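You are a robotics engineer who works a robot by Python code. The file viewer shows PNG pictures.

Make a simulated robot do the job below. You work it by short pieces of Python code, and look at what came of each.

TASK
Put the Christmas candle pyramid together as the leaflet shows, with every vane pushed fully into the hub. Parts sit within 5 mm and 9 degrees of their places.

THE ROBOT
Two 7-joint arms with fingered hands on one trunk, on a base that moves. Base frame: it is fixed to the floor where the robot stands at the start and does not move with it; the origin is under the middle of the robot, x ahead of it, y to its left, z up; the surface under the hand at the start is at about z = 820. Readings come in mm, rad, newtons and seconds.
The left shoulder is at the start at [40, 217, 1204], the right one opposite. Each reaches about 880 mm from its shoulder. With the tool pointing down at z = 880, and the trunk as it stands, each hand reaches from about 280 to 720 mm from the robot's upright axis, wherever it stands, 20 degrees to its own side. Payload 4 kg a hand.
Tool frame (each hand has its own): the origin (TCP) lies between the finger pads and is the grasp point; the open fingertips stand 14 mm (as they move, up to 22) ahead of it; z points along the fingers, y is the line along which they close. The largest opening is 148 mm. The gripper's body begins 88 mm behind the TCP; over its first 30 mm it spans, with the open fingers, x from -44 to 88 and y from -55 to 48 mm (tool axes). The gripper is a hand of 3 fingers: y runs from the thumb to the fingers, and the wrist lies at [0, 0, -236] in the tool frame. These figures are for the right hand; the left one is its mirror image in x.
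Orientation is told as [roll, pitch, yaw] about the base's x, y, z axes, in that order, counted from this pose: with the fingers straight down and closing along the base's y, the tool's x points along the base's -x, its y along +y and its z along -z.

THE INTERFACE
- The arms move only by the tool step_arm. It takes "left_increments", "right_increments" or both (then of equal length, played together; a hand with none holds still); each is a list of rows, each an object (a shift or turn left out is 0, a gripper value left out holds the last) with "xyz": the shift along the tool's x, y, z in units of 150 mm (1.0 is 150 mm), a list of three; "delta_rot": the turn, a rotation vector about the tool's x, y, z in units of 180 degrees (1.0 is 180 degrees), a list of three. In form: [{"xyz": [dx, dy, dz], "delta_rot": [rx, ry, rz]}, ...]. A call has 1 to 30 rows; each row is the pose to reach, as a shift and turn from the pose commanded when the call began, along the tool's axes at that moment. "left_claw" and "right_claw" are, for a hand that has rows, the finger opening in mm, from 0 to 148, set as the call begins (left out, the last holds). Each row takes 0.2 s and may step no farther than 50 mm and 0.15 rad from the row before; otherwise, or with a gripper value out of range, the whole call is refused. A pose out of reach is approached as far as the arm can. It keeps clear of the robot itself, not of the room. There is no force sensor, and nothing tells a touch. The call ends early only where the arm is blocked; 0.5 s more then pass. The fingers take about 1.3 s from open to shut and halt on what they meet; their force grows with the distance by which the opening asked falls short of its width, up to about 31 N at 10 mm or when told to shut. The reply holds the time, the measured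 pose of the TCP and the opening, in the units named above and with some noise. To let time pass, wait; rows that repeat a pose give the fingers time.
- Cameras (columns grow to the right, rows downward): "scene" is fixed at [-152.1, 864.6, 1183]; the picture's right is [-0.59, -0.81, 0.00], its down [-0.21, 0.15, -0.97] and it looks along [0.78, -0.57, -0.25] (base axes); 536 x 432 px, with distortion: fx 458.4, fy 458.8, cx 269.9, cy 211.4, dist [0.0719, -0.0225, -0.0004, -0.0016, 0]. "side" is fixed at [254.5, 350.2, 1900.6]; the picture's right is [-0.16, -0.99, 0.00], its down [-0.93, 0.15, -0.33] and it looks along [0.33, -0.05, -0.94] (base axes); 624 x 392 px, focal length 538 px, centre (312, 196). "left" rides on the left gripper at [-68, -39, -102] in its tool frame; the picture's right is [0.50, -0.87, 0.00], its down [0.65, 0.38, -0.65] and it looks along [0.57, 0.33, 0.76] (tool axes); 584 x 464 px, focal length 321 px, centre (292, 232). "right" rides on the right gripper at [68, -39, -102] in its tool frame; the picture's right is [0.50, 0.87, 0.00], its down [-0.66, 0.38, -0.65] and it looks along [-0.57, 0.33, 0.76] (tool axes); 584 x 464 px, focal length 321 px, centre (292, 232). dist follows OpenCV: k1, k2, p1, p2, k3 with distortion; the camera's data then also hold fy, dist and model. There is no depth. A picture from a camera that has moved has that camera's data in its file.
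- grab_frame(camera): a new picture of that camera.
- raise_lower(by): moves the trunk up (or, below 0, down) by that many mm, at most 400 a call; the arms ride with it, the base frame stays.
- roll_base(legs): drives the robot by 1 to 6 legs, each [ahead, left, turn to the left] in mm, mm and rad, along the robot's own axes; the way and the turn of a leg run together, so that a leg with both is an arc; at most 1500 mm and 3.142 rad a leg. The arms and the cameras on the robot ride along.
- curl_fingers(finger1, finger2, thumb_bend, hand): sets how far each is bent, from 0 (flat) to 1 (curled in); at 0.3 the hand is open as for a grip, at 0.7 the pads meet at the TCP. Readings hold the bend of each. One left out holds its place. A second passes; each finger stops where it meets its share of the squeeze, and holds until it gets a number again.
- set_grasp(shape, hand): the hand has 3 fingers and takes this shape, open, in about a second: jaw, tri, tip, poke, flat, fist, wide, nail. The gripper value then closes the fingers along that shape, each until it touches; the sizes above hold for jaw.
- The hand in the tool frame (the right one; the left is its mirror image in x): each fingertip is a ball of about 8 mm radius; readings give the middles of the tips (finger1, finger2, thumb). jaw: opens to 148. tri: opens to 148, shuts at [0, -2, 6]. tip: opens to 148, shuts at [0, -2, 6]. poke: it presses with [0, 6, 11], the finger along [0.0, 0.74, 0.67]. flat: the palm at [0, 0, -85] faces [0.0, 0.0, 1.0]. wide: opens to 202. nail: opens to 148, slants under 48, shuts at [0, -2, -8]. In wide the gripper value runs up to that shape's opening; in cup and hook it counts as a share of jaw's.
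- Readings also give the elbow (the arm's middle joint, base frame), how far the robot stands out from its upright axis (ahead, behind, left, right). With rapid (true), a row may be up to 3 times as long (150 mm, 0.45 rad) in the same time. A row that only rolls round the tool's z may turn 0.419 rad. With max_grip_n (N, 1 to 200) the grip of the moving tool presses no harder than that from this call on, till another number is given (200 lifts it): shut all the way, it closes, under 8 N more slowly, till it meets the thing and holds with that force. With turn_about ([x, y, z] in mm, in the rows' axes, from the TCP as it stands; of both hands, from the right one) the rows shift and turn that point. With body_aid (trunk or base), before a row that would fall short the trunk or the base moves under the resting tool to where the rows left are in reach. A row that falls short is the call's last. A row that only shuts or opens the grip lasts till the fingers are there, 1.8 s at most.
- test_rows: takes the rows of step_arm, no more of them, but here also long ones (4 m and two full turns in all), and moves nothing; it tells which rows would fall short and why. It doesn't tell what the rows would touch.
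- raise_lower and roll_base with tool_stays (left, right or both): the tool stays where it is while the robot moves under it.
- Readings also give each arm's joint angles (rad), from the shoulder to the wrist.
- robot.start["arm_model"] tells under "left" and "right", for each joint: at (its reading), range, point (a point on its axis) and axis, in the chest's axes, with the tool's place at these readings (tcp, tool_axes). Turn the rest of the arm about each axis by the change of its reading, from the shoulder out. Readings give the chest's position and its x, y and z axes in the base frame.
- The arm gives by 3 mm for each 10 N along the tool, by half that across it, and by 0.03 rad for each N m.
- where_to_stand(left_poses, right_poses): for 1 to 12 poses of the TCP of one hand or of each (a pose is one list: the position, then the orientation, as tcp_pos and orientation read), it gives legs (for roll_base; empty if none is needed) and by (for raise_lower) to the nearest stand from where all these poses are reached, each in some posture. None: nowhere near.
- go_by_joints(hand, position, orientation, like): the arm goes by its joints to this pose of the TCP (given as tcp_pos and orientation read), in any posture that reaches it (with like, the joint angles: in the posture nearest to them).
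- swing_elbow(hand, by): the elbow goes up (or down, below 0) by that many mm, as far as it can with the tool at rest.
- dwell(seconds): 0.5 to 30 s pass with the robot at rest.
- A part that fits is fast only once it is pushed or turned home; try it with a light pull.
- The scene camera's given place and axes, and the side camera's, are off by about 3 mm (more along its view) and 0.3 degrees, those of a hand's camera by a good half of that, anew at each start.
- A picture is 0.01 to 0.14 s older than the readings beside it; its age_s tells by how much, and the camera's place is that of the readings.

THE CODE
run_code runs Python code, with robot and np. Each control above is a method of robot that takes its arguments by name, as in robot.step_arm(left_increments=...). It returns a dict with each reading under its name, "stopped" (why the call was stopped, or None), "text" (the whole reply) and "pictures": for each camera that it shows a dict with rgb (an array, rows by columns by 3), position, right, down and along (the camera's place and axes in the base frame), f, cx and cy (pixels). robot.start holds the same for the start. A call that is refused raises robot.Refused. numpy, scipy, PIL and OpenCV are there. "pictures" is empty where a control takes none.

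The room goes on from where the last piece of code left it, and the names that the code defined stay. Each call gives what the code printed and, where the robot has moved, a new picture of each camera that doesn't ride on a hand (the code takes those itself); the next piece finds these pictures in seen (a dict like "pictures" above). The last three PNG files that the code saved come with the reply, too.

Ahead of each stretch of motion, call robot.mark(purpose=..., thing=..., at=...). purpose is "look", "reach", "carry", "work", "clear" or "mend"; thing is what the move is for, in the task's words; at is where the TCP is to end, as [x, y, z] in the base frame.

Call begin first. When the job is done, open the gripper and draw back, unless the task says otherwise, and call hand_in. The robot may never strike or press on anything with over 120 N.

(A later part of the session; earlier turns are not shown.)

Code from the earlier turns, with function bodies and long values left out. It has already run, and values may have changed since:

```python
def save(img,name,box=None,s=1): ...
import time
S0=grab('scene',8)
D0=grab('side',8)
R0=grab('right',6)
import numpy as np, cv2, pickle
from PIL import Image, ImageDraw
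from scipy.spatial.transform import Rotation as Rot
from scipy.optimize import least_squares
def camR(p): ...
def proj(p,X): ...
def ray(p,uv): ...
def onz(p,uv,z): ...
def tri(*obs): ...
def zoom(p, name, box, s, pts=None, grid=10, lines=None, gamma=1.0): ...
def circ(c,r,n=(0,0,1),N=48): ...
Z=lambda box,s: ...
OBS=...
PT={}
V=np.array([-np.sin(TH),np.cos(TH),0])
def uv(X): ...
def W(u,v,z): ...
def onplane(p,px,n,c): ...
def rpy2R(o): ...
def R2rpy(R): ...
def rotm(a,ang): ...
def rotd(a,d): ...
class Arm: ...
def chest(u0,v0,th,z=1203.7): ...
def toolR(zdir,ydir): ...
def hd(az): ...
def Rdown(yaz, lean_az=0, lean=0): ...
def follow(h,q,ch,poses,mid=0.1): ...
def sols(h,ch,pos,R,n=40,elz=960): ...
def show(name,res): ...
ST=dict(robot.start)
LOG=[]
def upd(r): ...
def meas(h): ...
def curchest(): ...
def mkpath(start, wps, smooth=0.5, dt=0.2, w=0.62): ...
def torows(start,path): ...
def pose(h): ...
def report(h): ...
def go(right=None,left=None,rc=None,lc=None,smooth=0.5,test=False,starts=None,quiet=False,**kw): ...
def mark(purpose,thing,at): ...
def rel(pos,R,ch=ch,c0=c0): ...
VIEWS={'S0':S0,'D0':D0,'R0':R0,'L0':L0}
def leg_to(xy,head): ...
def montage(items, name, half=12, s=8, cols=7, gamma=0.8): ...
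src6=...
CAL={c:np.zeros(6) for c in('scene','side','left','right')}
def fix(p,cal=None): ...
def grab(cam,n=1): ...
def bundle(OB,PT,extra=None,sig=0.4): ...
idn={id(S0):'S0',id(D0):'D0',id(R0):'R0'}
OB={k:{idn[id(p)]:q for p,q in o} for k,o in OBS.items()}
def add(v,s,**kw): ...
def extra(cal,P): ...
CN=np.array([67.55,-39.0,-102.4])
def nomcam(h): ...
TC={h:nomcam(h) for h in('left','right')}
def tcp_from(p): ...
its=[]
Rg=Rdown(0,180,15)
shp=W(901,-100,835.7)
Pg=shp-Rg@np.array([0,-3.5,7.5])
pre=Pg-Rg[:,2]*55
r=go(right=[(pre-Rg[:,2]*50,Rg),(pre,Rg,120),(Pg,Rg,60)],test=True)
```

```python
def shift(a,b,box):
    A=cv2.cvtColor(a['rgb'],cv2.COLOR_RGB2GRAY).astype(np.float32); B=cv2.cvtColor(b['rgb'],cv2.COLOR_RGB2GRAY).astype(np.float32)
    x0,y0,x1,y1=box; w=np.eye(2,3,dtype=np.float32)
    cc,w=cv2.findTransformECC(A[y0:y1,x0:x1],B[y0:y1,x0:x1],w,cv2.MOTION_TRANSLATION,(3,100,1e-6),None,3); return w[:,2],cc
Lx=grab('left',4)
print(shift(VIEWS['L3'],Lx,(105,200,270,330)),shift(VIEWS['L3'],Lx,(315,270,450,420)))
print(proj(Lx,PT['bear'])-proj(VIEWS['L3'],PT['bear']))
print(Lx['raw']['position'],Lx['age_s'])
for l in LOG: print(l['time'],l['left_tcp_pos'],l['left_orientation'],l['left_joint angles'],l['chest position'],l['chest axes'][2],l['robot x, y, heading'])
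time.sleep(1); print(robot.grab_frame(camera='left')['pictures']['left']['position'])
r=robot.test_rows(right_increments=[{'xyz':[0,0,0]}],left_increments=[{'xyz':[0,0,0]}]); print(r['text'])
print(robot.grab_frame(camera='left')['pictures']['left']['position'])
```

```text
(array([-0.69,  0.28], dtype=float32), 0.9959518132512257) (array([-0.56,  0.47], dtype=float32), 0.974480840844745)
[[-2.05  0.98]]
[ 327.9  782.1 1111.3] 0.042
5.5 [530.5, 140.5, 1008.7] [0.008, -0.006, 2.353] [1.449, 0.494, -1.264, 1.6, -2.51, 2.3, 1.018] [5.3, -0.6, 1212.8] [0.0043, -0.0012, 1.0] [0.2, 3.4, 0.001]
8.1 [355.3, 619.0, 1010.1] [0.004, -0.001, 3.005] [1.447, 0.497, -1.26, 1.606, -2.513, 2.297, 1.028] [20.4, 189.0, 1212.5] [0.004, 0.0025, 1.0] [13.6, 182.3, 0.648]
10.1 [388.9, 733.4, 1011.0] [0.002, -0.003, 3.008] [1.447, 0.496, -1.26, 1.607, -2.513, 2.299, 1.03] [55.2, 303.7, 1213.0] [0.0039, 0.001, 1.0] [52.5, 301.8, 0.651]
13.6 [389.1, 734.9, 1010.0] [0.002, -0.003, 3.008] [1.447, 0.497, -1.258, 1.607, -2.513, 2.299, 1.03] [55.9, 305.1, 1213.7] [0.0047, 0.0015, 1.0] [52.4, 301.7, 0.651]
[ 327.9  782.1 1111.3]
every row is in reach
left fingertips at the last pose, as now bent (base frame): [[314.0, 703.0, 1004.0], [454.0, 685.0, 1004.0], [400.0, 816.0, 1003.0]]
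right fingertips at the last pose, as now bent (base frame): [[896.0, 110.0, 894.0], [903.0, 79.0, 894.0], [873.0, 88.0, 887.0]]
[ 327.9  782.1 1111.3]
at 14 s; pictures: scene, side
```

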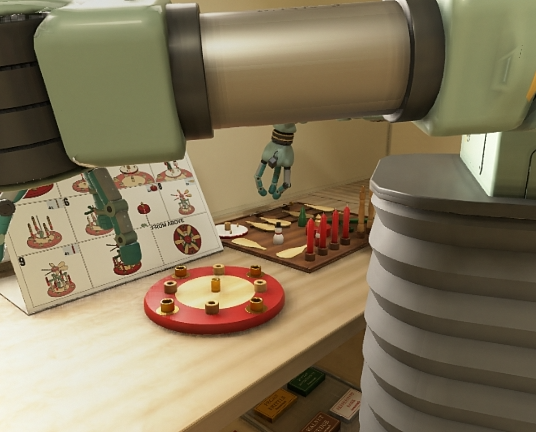

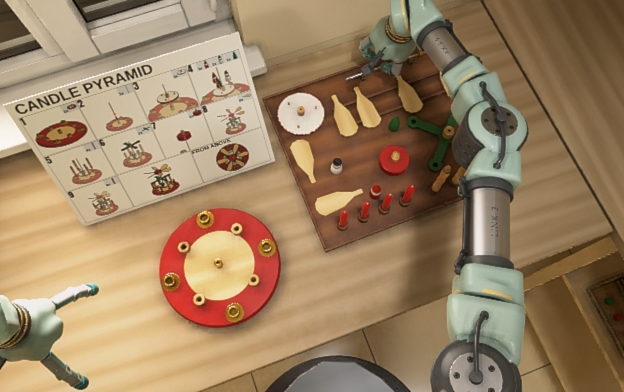

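```python
src7=r'''
def avgR(Rs,w=None): return Rot.from_matrix(np.array(Rs)).mean(w).as_matrix()
def camfrom(h,T,cal=None):
    n=fixc(TC[h],(cal or CAL)[h]); p,R=T
    return dict(position=p+R@n['position'],right=R@n['right'],down=R@n['down'],along=R@n['along'],f=321.4,cx=292.,cy=232.,cam=h)
def fixc(raw,c):
    R=camR(raw); q=dict(raw); q['position']=np.asarray(raw['position'])+R.T@c[:3]
    q['right'],q['down'],q['along']=Rot.from_rotvec(c[3:]/1000).as_matrix()@R; return q
def pert(T,d): return (T[0]+d[:3],Rot.from_rotvec(np.asarray(d[3:])/1000).as_matrix()@T[1])
def fix(p,cal=None,d=None):
    cal=cal or CAL; q=dict(p); q['raw']=p.get('raw',p); h=p['cam']
    if h in('scene','side'): c=fixc(q['raw'],cal[h])
    else:
        d=p.get('d',np.zeros(6)) if d is None else d; q['d']=d; q['T']=pert(p['T0'],d); c=camfrom(h,q['T'],cal)
    for k in('position','right','down','along'): q[k]=c[k]
    return q
def setT0(p,rd):
    h=p['cam']; a,b=tcp_from(p); p['T0']=((a+np.array(rd[h+'_tcp_pos']))/2,avgR([b,rpy2R(rd[h+'_orientation'])]))
def grab(cam,n=3):
    acc=None
    for i in range(n):
        p=robot.grab_frame(camera=cam)['pictures'][cam]
        acc=p['rgb'].astype(np.float32) if acc is None else acc+p['rgb']
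    p=dict(p); p['rgb']=np.clip(acc/n+0.5,0,255).astype(np.uint8); p['cam']=cam; p['time']=ST['time']
    if cam in('left','right'): setT0(p,ST)
    return fix(p)
def toolcam(p):
    q=fixc(TC[p['cam']],CAL[p['cam']]); q['rgb']=p['rgb']; return q
FO={'tD':((55,103.5),(531,120.3)),'fD':((536.2,105),(50,120.5)),'tP':((35,186),(551.5,206.3)),'fP':((564,188),(24,208.5)),'k2':((294,332.3),(291.2,339.8)),'k3':((294.2,382.3),(291.2,391.3))}
FP={'tD':[8,-78,-18],'fD':[72,31,-18],'tP':[9,-66,-48],'fP':[62,25,-48],'k2':[-60,35,-15],'k3':[-50,29,-45]}
def bundle(OB,PT,extra=None,sig=0.4):
    from scipy.sparse import lil_matrix
    cams=list(CAL); names=[k for k in OB if len(OB[k])>=2]; byv={}
    for i,k in enumerate(names):
        for v,q in OB[k].items(): byv.setdefault(v,[]).append((i,q))
    hv=[v for v in byv if VIEWS[v]['cam'] in('left','right')]; fn=list(FO); n1=24+6*len(hv); n2=n1+3*len(fn)
    x0=np.r_[np.concatenate([CAL[c] for c in cams]),np.concatenate([VIEWS[v].get('d',np.zeros(6)) for v in hv]),np.concatenate([FP[k] for k in fn]),np.concatenate([PT[k] for k in names])]
    def f(x):
        cal={c:x[6*i:6*i+6] for i,c in enumerate(cams)}; D=dict(zip(hv,x[24:n1].reshape(-1,6))); F=x[n1:n2].reshape(-1,3); X=x[n2:].reshape(-1,3); r=[]
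        for v,l in byv.items():
            r.append(((proj(fix(VIEWS[v],cal,D.get(v)),X[[i for i,q in l]])-np.array([q for i,q in l]))/sig).ravel())
        for c in cams: r.append(cal[c]/(np.array([3,3,5,5,5,5]) if c in('scene','side') else np.array([2,2,3,3,3,3])))
        for v in hv: r.append(D[v]/np.array([.45,.45,.45,1,1,1]))
        cr=fixc(TC['right'],cal['right']); cl=fixc(TC['left'],cal['left'])
        r.append((proj(cr,F)-np.array([FO[k][0] for k in fn])).ravel()/1.2); r.append((proj(cl,F*[-1,1,1])-np.array([FO[k][1] for k in fn])).ravel()/1.2)
        r.append((F-np.array([FP[k] for k in fn])).ravel()/6)
        # far fingertip: ball of 8 mm at the reading, its outline's top
        for c,m,v0,u0 in((cr,[-70.7,41.3,5.9],302.6,294.),(cl,[70.9,41.4,5.8],310.8,291.2)):
            q=proj(c,m)[0]; r.append([(q[1]-14.3-v0)/1.5,(q[0]-u0)/0.7])
        if extra: r.append(extra(cal,dict(zip(names,X))))
        return np.concatenate(r)
    s=least_squares(f,x0,loss='soft_l1',f_scale=1.5,max_nfev=25)
    cov=np.linalg.inv(s.jac.T@s.jac); sd=np.sqrt(np.diag(cov))
    for i,c in enumerate(cams): CAL[c]=s.x[6*i:6*i+6]; print(c,CAL[c],'+-',sd[6*i:6*i+6])
    for v,d in zip(hv,s.x[24:n1].reshape(-1,6)): VIEWS[v]['d']=d
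    for k,X in zip(names,s.x[n2:].reshape(-1,3)): PT[k]=X
    for v in VIEWS: VIEWS[v]=fix(VIEWS[v])
    print(dict(zip(fn,s.x[n1:n2].reshape(-1,3))))
    for v,l in byv.items():
        e=np.array([proj(VIEWS[v],PT[names[i]])[0]-q for i,q in l]); print(v,len(l),'rms',np.sqrt((e**2).mean()).round(2),VIEWS[v].get('d'),[(names[i],ee.round(1).tolist()) for (i,q),ee in zip(l,e) if np.abs(ee).max()>0.9])
'''
open('lib7.py','w').write(src7); exec(src7)
for v,rd in dict(L0=robot.start,R0=robot.start,L1=LOG[0],L2=LOG[1],R1=LOG[1],L3=LOG[2],R2=LOG[2],R3=LOG[3]).items(): setT0(VIEWS[v],rd); VIEWS[v]=fix(VIEWS[v])
add('R3',2.4,shB=(477,677),collar=(507.5,625))
OB['hubtip'].pop('R1'); OB['hubtip'].pop('R2')
bundle(OB,PT,extra)
for k in OB: print(k,uv(PT[k]))
R3=VIEWS['R3']
zoom(R3,'a.png',(170,0,400,310),4.4,grid=20,lines=[[PT['shA'],PT['shB']]],pts=[PT['collar']])
```

```text
scene [4.93 1.51 4.48 1.55 0.46 4.17] +- [1.66 1.81 1.94 1.69 1.54 1.95]
side [ 1.71  0.19 -1.24  0.93 -1.2   0.17] +- [2.22 1.98 1.59 1.77 1.95 1.07]
left [-0.17 -3.24 -0.18  0.42 -3.91 -0.45] +- [0.42 0.57 0.8  1.41 1.75 1.34]
right [-1.16  0.96 -0.1   0.46 -1.95  0.51] +- [0.37 0.57 0.8  1.37 1.45 1.2 ]
{'tD': array([  9.7 , -78.44, -17.38]), 'fD': array([ 72.68,  30.94, -17.52]), 'tP': array([  8.71, -67.24, -46.8 ]), 'fP': array([ 63.05,  25.82, -48.22]), 'k2': array([-59.18,  34.26, -12.52]), 'k3': array([-49.89,  28.84, -42.58])}
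S0 27 rms 0.26 None []
D0 35 rms 0.33 None [('santa', [1.1, -1.1])]
L2 9 rms 0.34 [-0.23  0.1  -0.3   0.35  0.1  -0.23] []
L3 9 rms 0.3 [ 0.2   0.13  0.16 -0.03 -0.49  0.26] []
R0 25 rms 0.25 [ 0.03  0.05 -0.13  0.26  0.36 -0.23] []
L1 12 rms 0.24 [ 0.23  0.09 -0.37 -0.09  0.16  0.37] []
R1 16 rms 0.17 [-0.25  0.44  0.22  0.41  0.06  0.11] []
R2 13 rms 0.21 [ 0.18 -0.35  0.1  -0.53 -0.05  0.39] []
R3 2 rms 0.12 [-0.12 -0.37  0.33 -0.28 -0.02 -0.15] []
bear [597.19 376.93 861.87]
sA [651.05 320.82 854.81]
sB [541.09 323.07 854.82]
sC [543.34 433.04 854.83]
sD [653.3  430.79 854.83]
cA [696.85 374.9  854.11]
cB [595.11 277.26 854.12]
cC [497.54 378.95 854.15]
cD [599.19 476.61 854.12]
p1 [588.28 -95.34 953.92]
p2 [ 587.83 -142.47  953.94]
p3 [ 587.98 -189.25  953.92]
p4 [ 588.27 -236.75  953.91]
k1 [587.   115.02 918.81]
k2 [587.04  68.22 918.79]
k3 [587.33  20.69 918.8 ]
k4 [587.27 -26.79 918.8 ]
tree [755.36 -75.82 881.  ]
snow [706.96  79.66 877.3 ]
santa [624.91  24.9  882.28]
hubtip [676.52 -39.76 880.57]
tt [857.1  102.77 852.84]
cross [ 693.53 -176.21  852.71]
x1 [ 748.47 -120.64  834.08]
x2 [ 748.49 -231.01  834.07]
x3 [ 637.5  -231.52  834.09]
x4 [ 637.83 -121.12  834.09]
shA [898.81 -20.28 839.75]
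shB [ 899.13 -234.98  839.74]
collar [ 898.88 -206.95  839.75]
v1 [872.83  19.45 835.66]
v2 [873.12 -35.46 835.67]
v3 [ 873.02 -136.91  835.66]
v4 [ 872.93 -240.48  835.67]
v5 [696.05 135.76 828.65]
at 14 s; pictures: a.png
```

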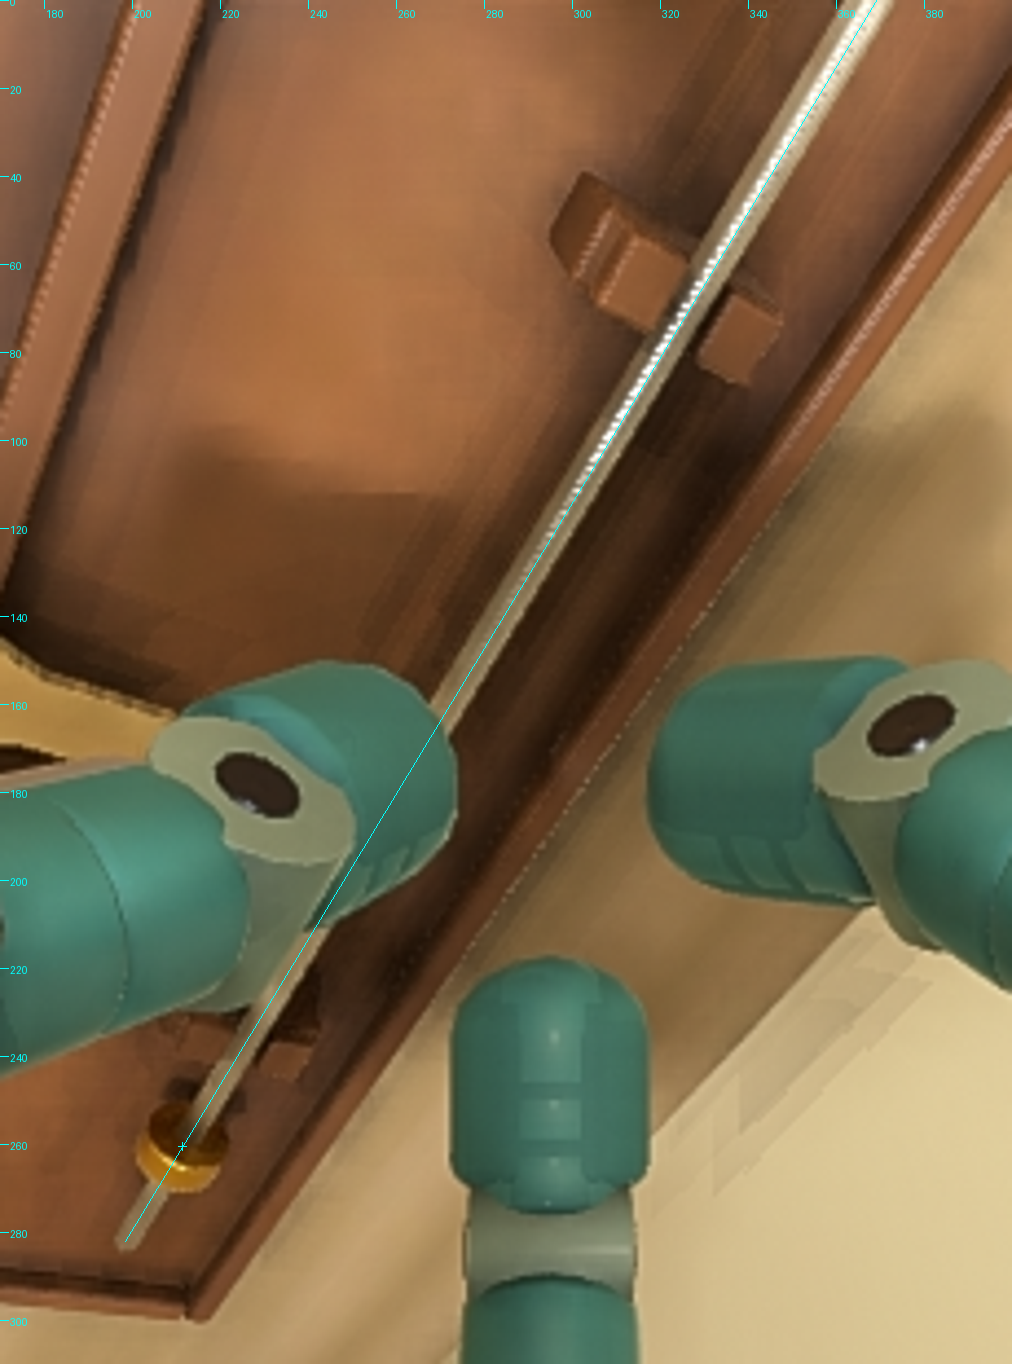

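```python
src8=r'''
def pose(h):
    k=(h,ST['time'])
    if k not in PC:
        p=dict(robot.grab_frame(camera=h)['pictures'][h]); p['cam']=h; setT0(p,ST); PC[k]=p['T0']
    return PC[k]
PC={}
def grip(h,w,n=None,rows=1,**kw):
    a={h+'_increments':[{'xyz':[0,0,0]}]*rows,h+'_claw':float(w)}
    if n: a['max_grip_n']=n
    r=upd(robot.step_arm(**a,**kw)); print(h,'width',ST[h+'_width'],'tips',ST[h+'_fingertips'],'bend',ST[h+'_bend'],'t',ST['time']); return r
'''
open('lib8.py','w').write(src8); exec(src8)
PC[('right',ST['time'])]=R3['T']
shp=W(899,-101,839.75); Pg=shp-Rg@np.array([0,-3.5,6.5])
go(right=[(Pg-Rg[:,2]*15,Rg,100),(Pg,Rg,40)],smooth=0.4)
R4=grab('right'); VIEWS['R4']=R4
p,R=R4['T']; print('shaft in tool',R.T@(shp-p))
zoom(R4,'a.png',(140,0,440,330),4,grid=20,lines=[[PT['shA'],PT['shB']]],pts=[PT['collar']])
```

```text
right uv [ 902.45 -102.45  845.53] xyz [903.56  92.16 845.53] z [ 0.26  0.   -0.97] y [ 0.97 -0.01  0.26] w 20.8 q [ 1.23  0.86 -1.24  0.26 -2.    1.31  2.57] el [ 574.  -25. 1133.] t 15.4
  miss [ 1.75 -1.45 -1.41] rot deg [ 0.21 -0.03 -0.3 ] rows 6
shaft in tool [ 1.41 -4.84  4.69]
at 15 s; pictures: scene, side, a.png
```

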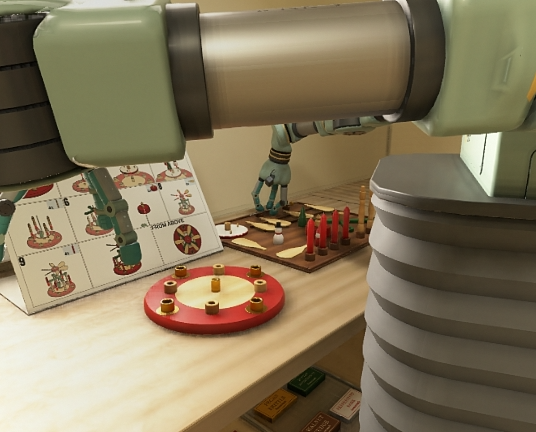

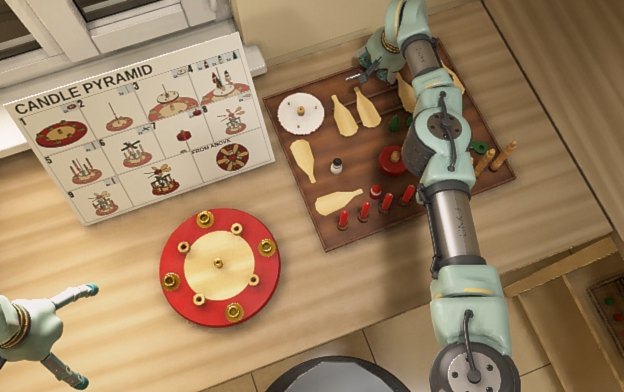

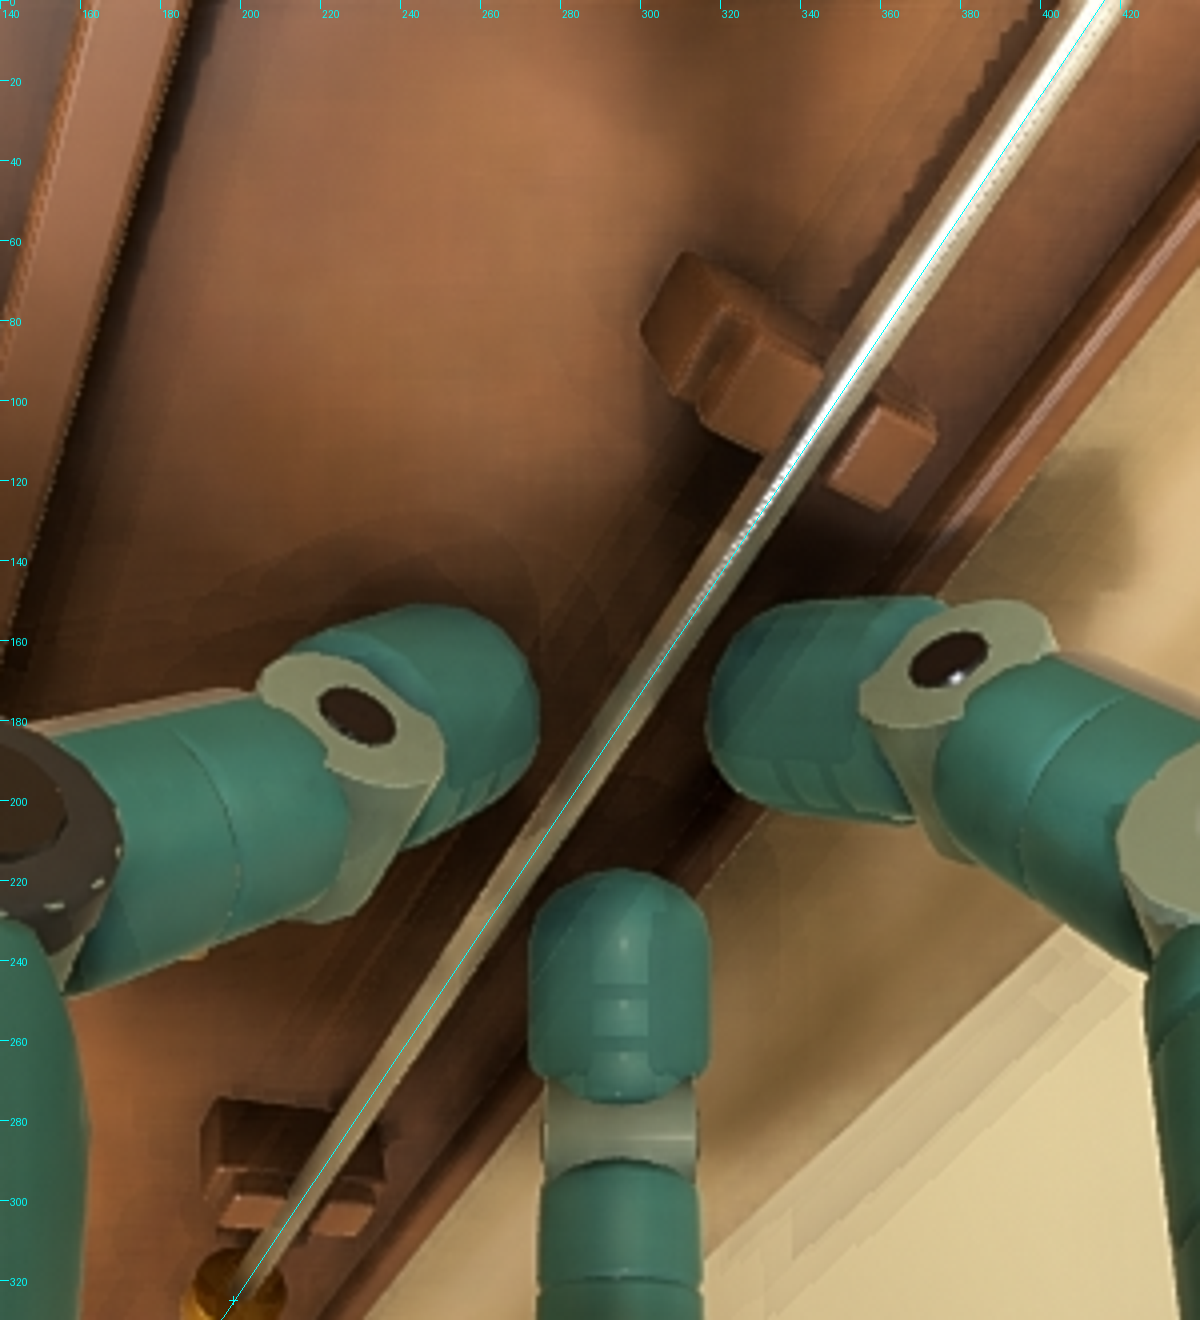

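```python
grip('right',0,20)
A=grab('right')
p,R=pose('right')
mark('carry','shaft',W(597,377,985))
go(right=[(p+[0,0,12],R,40),(p+W(-15,0,45),R,100)],smooth=0.4)
B=grab('right'); print(ST['right_width'],ST['right_fingertips'])
ims=[zoom(x,None,(140,0,440,400),2.4,grid=20) for x in(A,B)]
def hcat(ims,name):
    M=Image.new('RGB',(sum(i.width for i in ims)+4*len(ims),max(i.height for i in ims))); x=0
    for i in ims: M.paste(i,(x,0)); x+=i.width+4
    M.save(name)
hcat(ims,'a.png')
```

```text
right width 3.1 tips [[6.1, 2.0, 3.0], [-4.9, 1.1, 3.6], [0.0, -6.9, 4.2]] bend [0.71, 0.72, 0.69] t 16.9
right uv [ 885.36 -101.03  891.2 ] xyz [886.56  89.9  891.2 ] z [ 0.26  0.   -0.96] y [ 0.96 -0.01  0.26] w 3.3 q [ 1.24  1.09 -1.29  0.77 -2.09  1.4   2.85] el [ 543.  -98. 1160.] t 18.5
  miss [-3.02  1.73  0.87] rot deg [ 0.14 -0.23  0.02] rows 6
3.3 [[6.1, 2.0, 3.0], [-4.9, 1.1, 3.6], [0.0, -6.9, 4.2]]
at 18 s; pictures: scene, side, a.png
```

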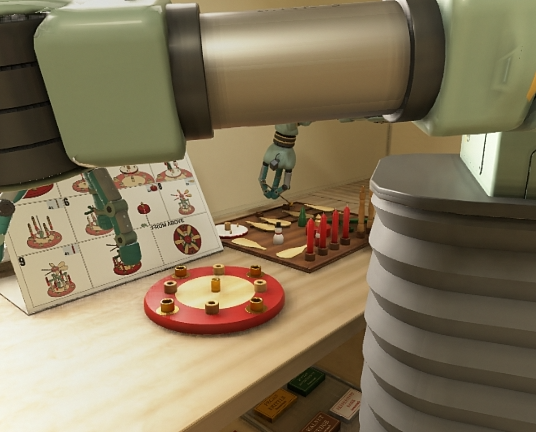

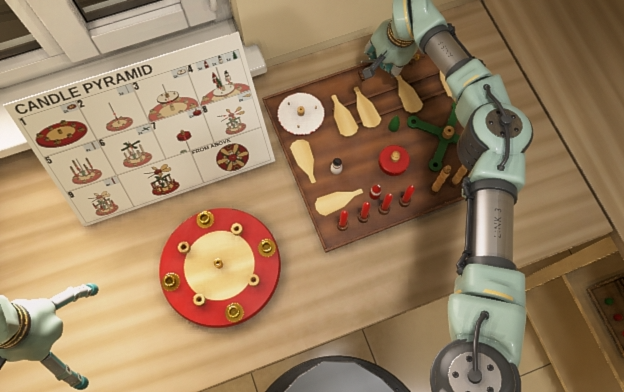

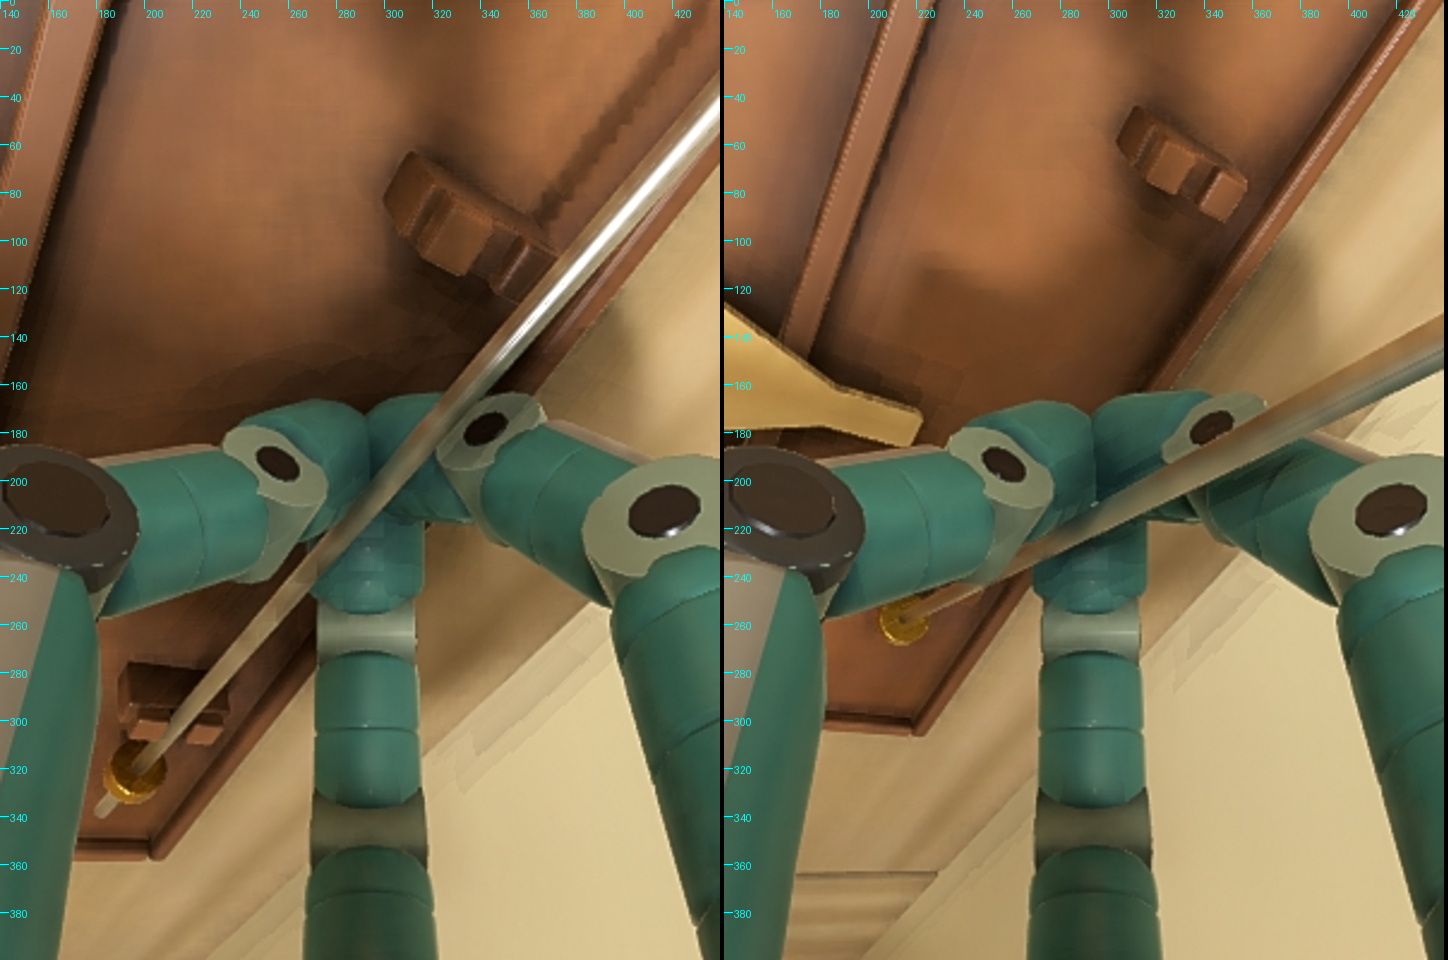

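```python
Dn=grab('side',4); Sn=grab('scene',4); Ln=grab('left',4)
a=zoom(B,None,(150,190,330,330),5,grid=20,gamma=0.7,lines=[[PT['shA'],PT['shB']]],pts=[PT['collar']]); b=zoom(Sn,None,(240,150,320,230),7,grid=10,gamma=0.8,lines=[[PT['shA'],PT['shB']]])
hcat([a,b],'a.png')
zoom(B,'b.png',(0,0,584,464),2.4,grid=40)
zoom(Ln,'c.png',(140,380,270,464),9,grid=10,gamma=0.8,pts=[PT['shA'],PT['shB']])
for x in (A,B):
    tc=toolcam(x); print(uv(x['T'][0]),x['T'][1].T@(PT['collar']-x['T'][0]))
```

```text
[ 903.38 -102.75  845.33] [-104.24   -5.12    4.13]
[ 885.36 -101.03  891.2 ] [-106.1     0.21   52.84]
at 18 s; pictures: a.png, b.png, c.png
```

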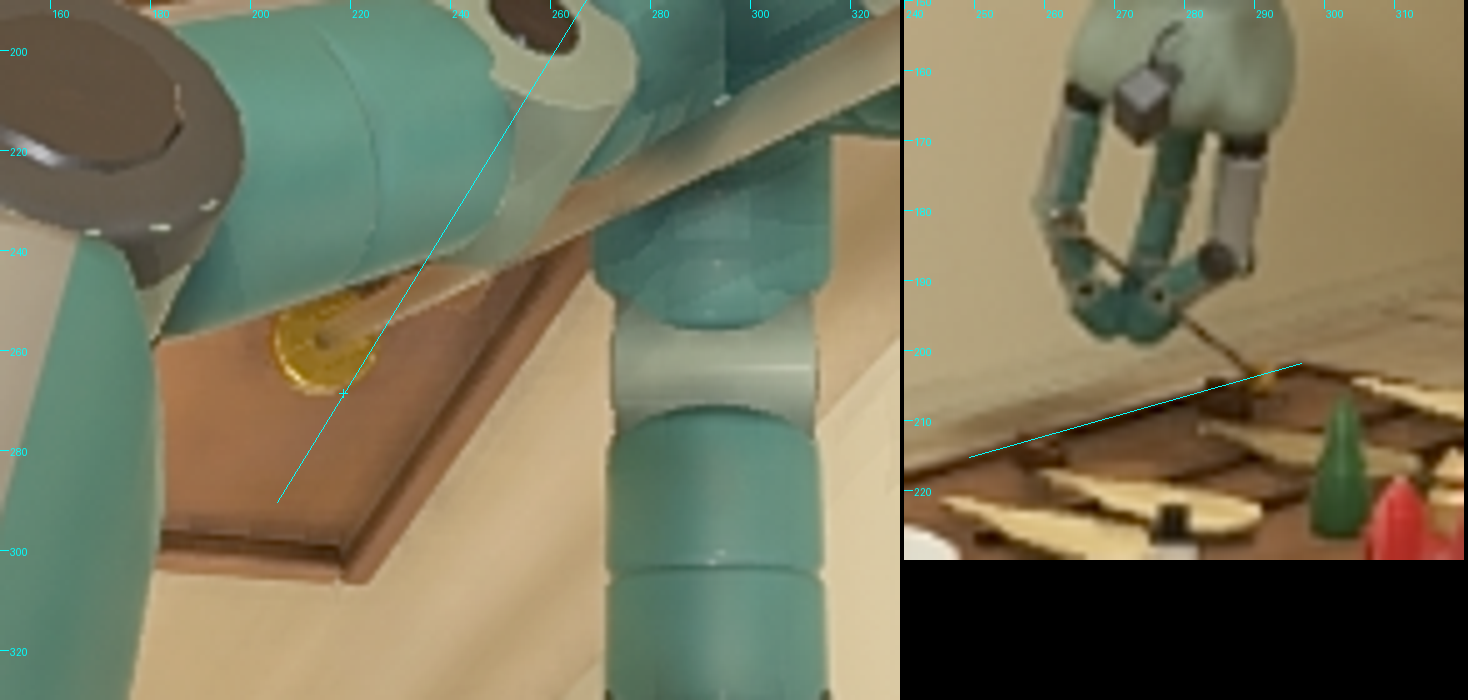

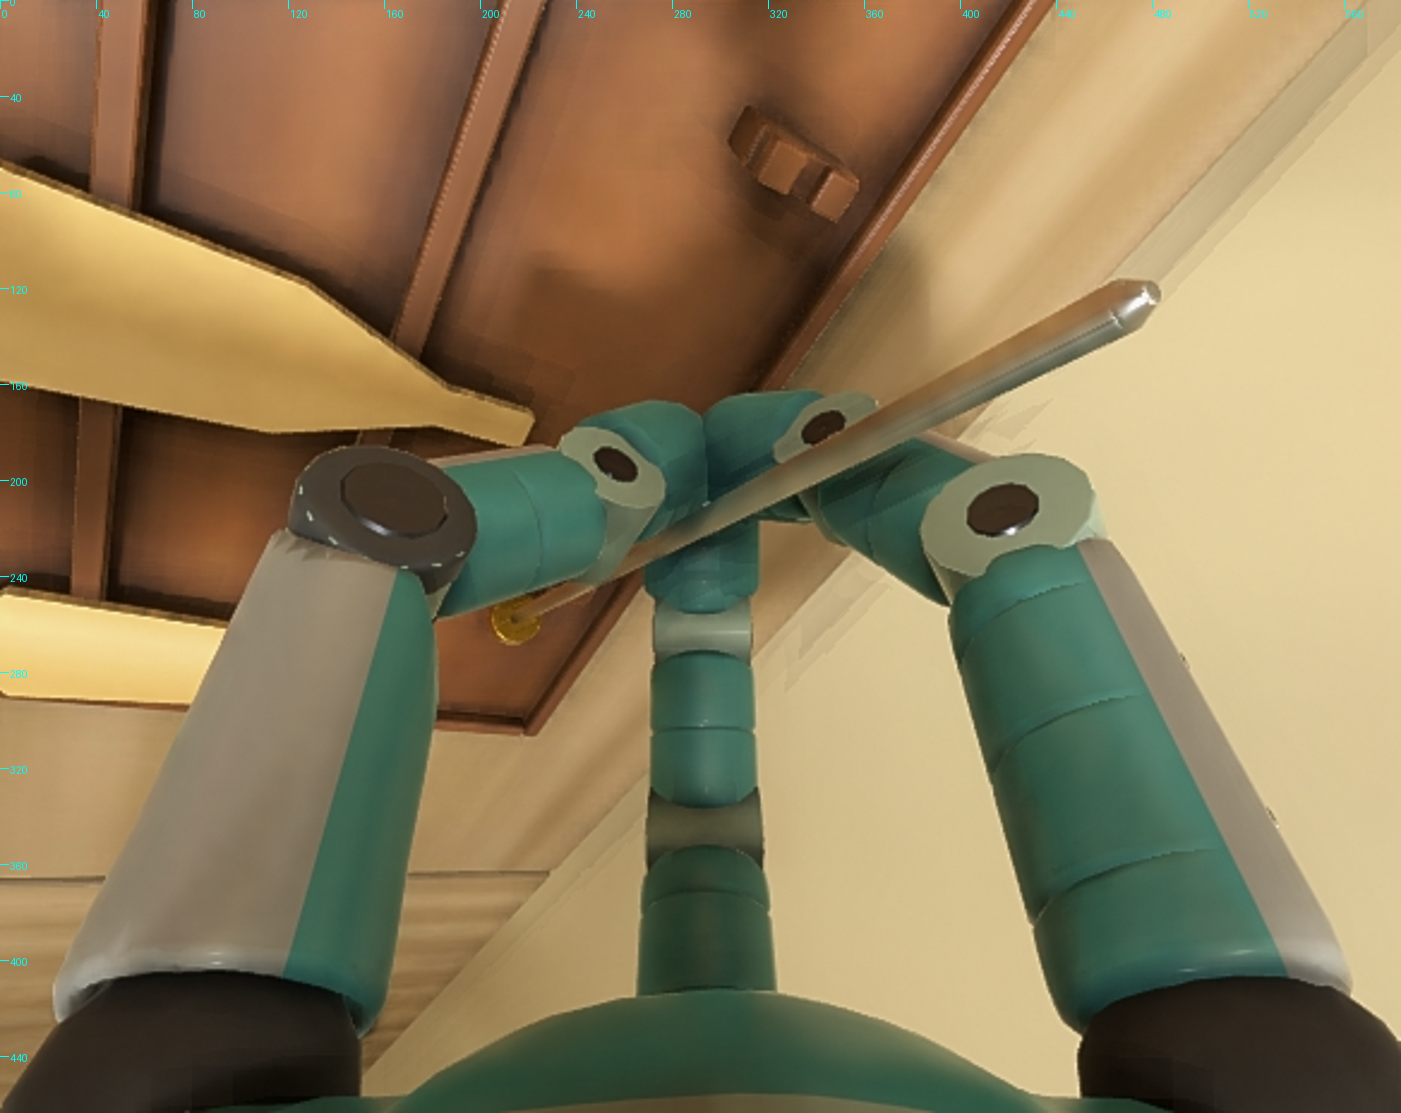

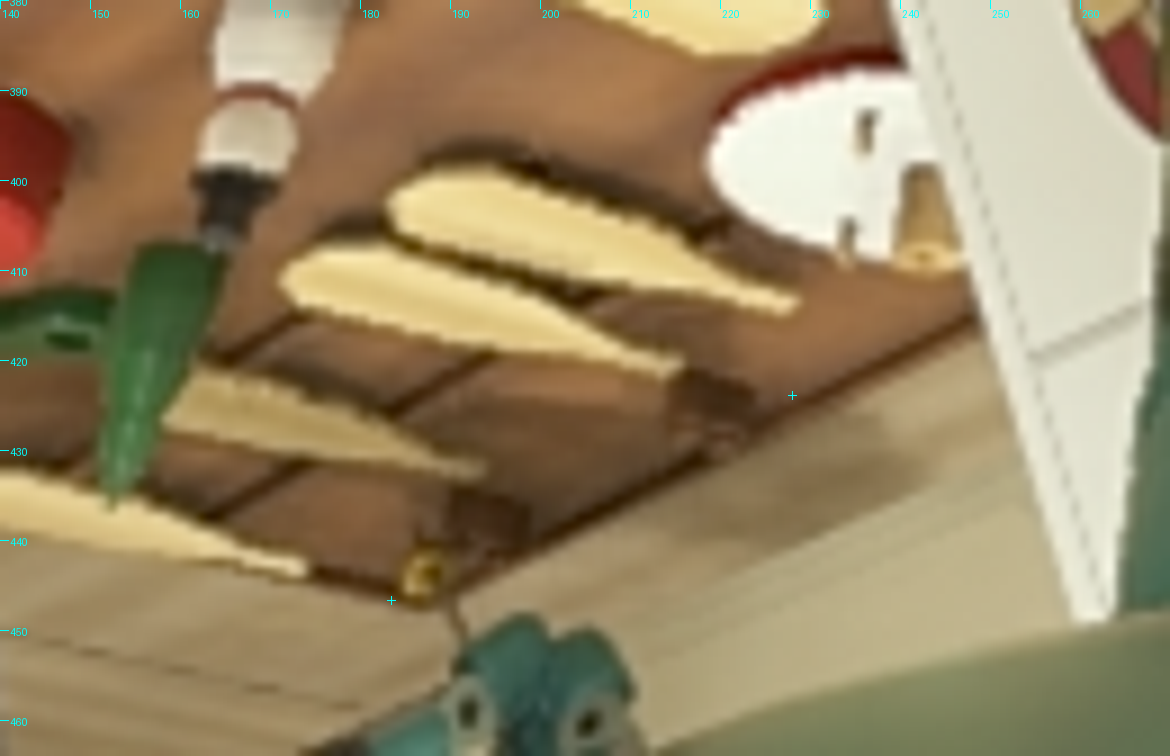

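```python
mark('mend','shaft',W(901.5,-102,843))
go(right=[(W(900,-102,862),Rg,60),(W(900.5,-102,844),Rg,25)],smooth=0.4)
A2=grab('right'); Sn=grab('scene',4)
a=zoom(A2,None,(140,0,480,360),2.8,grid=20,gamma=0.7,lines=[[PT['shA'],PT['shB']]],pts=[PT['collar']]); b=zoom(Sn,None,(240,160,310,230),7,grid=10,gamma=0.8,lines=[[PT['shA'],PT['shB']]])
hcat([a,b],'a.png')
```

```text
right uv [ 902.73 -104.18  843.48] xyz [904.21  90.52 843.48] z [ 0.26 -0.   -0.97] y [0.97 0.   0.26] w 3.3 q [ 1.23  0.82 -1.18  0.17 -2.05  1.31  2.51] el [ 583.   -8. 1137.] t 21.0
  miss [ 2.23 -2.18 -0.52] rot deg [-0.3   0.01  0.19] rows 9
at 21 s; pictures: scene, side, a.png
```

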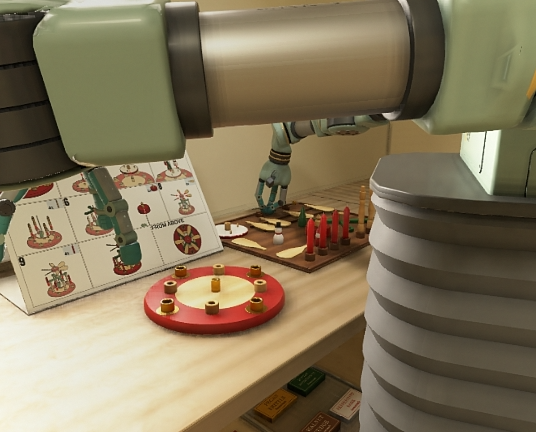

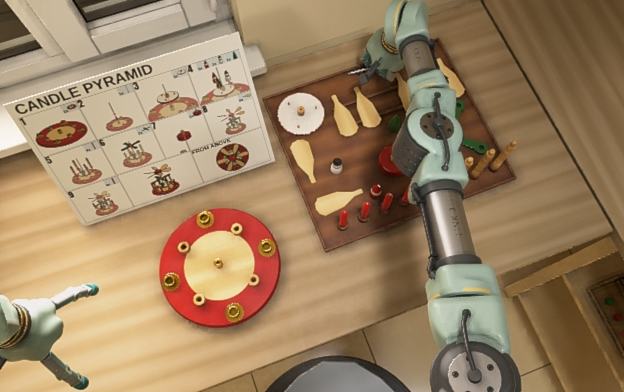

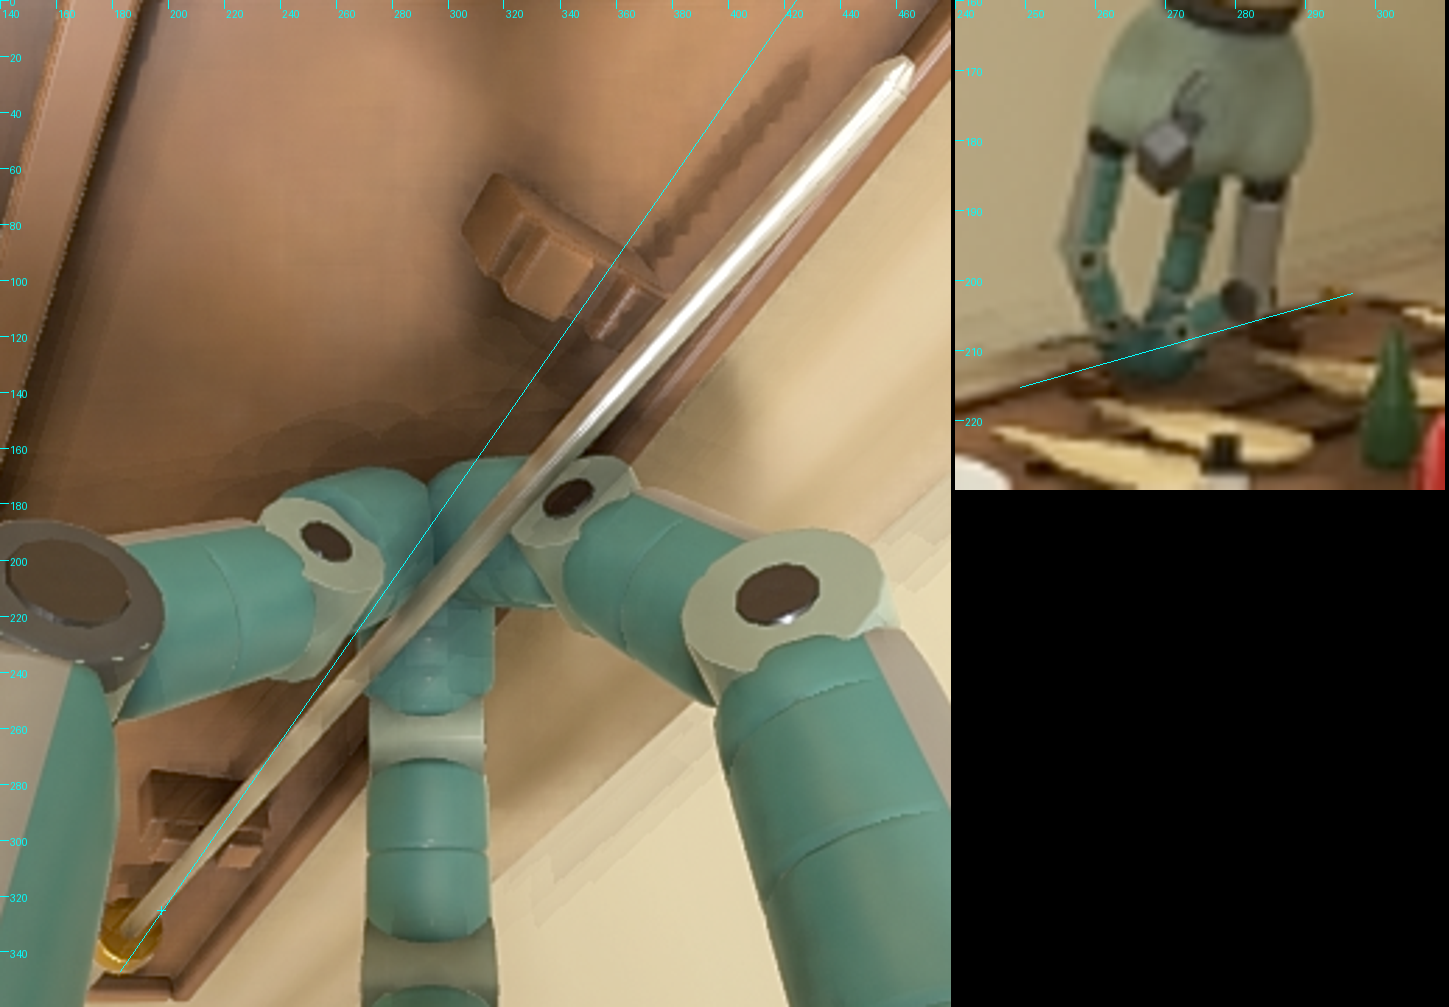

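```python
X,e=tri((A2,(463,22)),(Sn,(251.5,209.3))); print(uv(X),e)
C,e=tri((A2,(186,333)),(Sn,(294,202))); print(uv(C),e, np.linalg.norm(X-C))
p,R=A2['T']
for v in (-59,-104,-182):
    t=(v-uv(X)[1])/(uv(C)[1]-uv(X)[1]); Y=X+t*(C-X); print(uv(Y),R.T@(Y-p))
# rests: top corners of the blocks beside the notch
R4=VIEWS['R4']; 
for nm,q3,q4 in [('r1 outer',(347,73),(374,109)),('r1 outer2',(339,87),(360,127)),('r1 inner',(328,81),(347,119)),('r1 inner2',(337,66),(359,101))]:
    Y,e=tri((VIEWS['R3'],q3),(R4,q4)); print(nm,uv(Y),e)
```

```text
[900.01 -28.   856.79] [-0.05 -0.02 -0.56 -0.44]
[ 893.53 -211.38  842.58] [-0.06  0.13 -0.5   0.67] 184.04488072375992
[898.92 -59.   854.39] [ 45.14  -0.66 -11.72]
[ 897.33 -104.    850.9 ] [ 0.16 -3.3  -8.57]
[ 894.57 -182.    844.85] [-77.8   -7.88  -3.11]
r1 outer [906.77 -55.85 843.04] [-0.17  0.13  0.12 -0.1 ]
r1 outer2 [908.62 -63.65 840.31] [-0.84  0.49  0.6  -0.37]
r1 inner [902.16 -63.43 840.13] [-0.02  0.01  0.02 -0.01]
r1 inner2 [900.89 -56.01 841.91] [-0.8   0.57  0.56 -0.41]
at 21 s; pictures: none, as the robot has not moved
```

```python
grip('right',21,6,rows=2)
A3=grab('right'); Sn=grab('scene',4)
a=zoom(A3,None,(140,0,480,360),2.8,grid=20,gamma=0.7,lines=[[PT['shA'],PT['shB']]],pts=[PT['collar']]); b=zoom(Sn,None,(240,160,310,230),7,grid=10,gamma=0.8)
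hcat([a,b],'a.png'); report('right')
```

```text
right width 20.2 tips [[16.0, 8.6, 6.2], [-16.1, 8.5, 5.7], [-0.3, -17.2, 4.8]] bend [0.64, 0.64, 0.64] t 22.6
right uv [ 902.17 -103.69  844.56] xyz [903.55  90.88 844.56] z [ 0.26 -0.   -0.97] y [0.97 0.01 0.26] w 20.2 q [ 1.23  0.82 -1.18  0.17 -2.05  1.31  2.51] el [ 582.  -14. 1136.] t 22.6
at 23 s; pictures: scene, side, a.png
```

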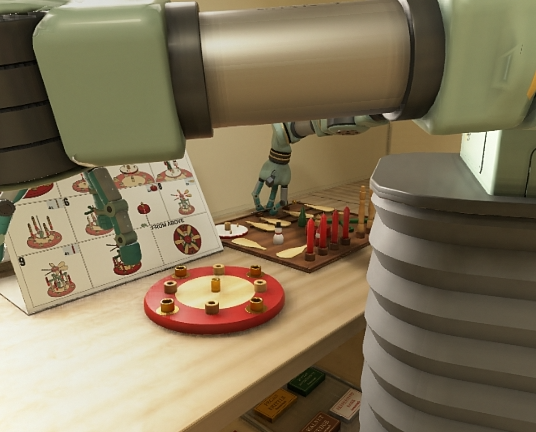

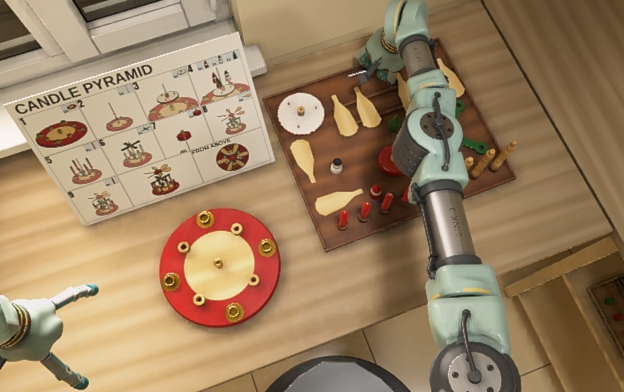

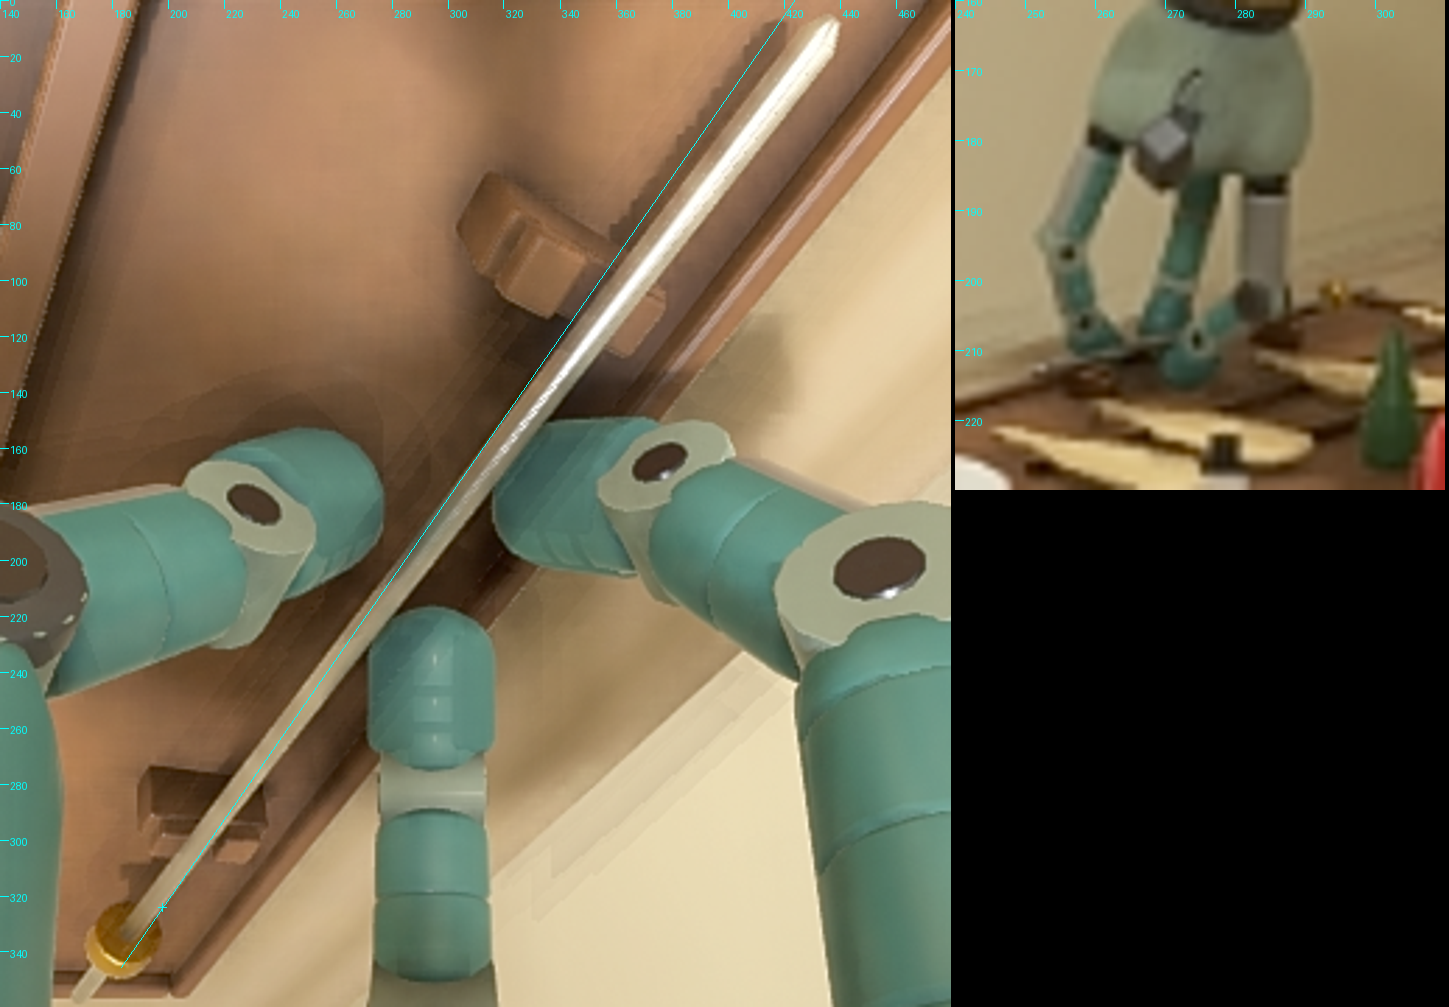

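```python
X,e=tri((A3,(437.5,7)),(Sn,(251,213))); print(uv(X),e)
C,e=tri((A3,(184.3,335.4)),(Sn,(294.5,201.8))); print(uv(C),e, np.linalg.norm(X-C))
p,R=A3['T']
for v in (-59,-104,-182):
    t=(v-uv(X)[1])/(uv(C)[1]-uv(X)[1]); Y=X+t*(C-X); print(uv(Y),R.T@(Y-p))
# with known lengths: tip, collar, end
obs=np.array([(437.5,7),(184.3,335.4),(167.5,356.5)])
def f(x):
    d=x[3:]/np.linalg.norm(x[3:]); P=x[:3]+np.outer([0,187,215],d)
    return np.r_[(proj(A3,P)-obs).ravel(),(proj(Sn,P[:2])-[(251,213),(294.5,201.8)]).ravel(),np.linalg.norm(x[3:])-1]
s=least_squares(f,np.r_[X,(C-X)/187]); print(s.fun); X=s.x[:3]; d=s.x[3:]
for v in (-59,-104,-182):
    Y=X+d*(v-X@V)/(d@V); print(uv(Y),R.T@(Y-p))
tc=toolcam(A3)
tips=np.array(ST['right_fingertips'])
zoom(tc,'a.png',(200,130,400,290),7,grid=20,gamma=0.8,lines=[circ(t,8,t-tc['position']) for t in tips],pts=tips)
```

```text
[899.91 -27.28 845.26] [-0.02 -0.   -0.18 -0.12]
[ 893.1  -214.19  843.5 ] [-0.04  0.09 -0.32  0.44] 187.03961263693432
[898.76 -59.   844.97] [44.7  -2.96 -1.48]
[ 897.11 -104.    844.54] [-0.29 -4.88 -1.29]
[ 894.27 -182.    843.81] [-78.27  -8.22  -0.97]
[ 0.    0.   -0.49  0.31  0.42 -0.2  -0.39  0.18 -0.28  0.39 -0.  ]
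[899.29 -59.   844.18] [44.7  -2.65 -0.58]
[ 897.4  -104.    844.06] [-0.29 -4.74 -0.75]
[ 894.12 -182.    843.84] [-78.27  -8.36  -1.04]
at 23 s; pictures: a.png
```

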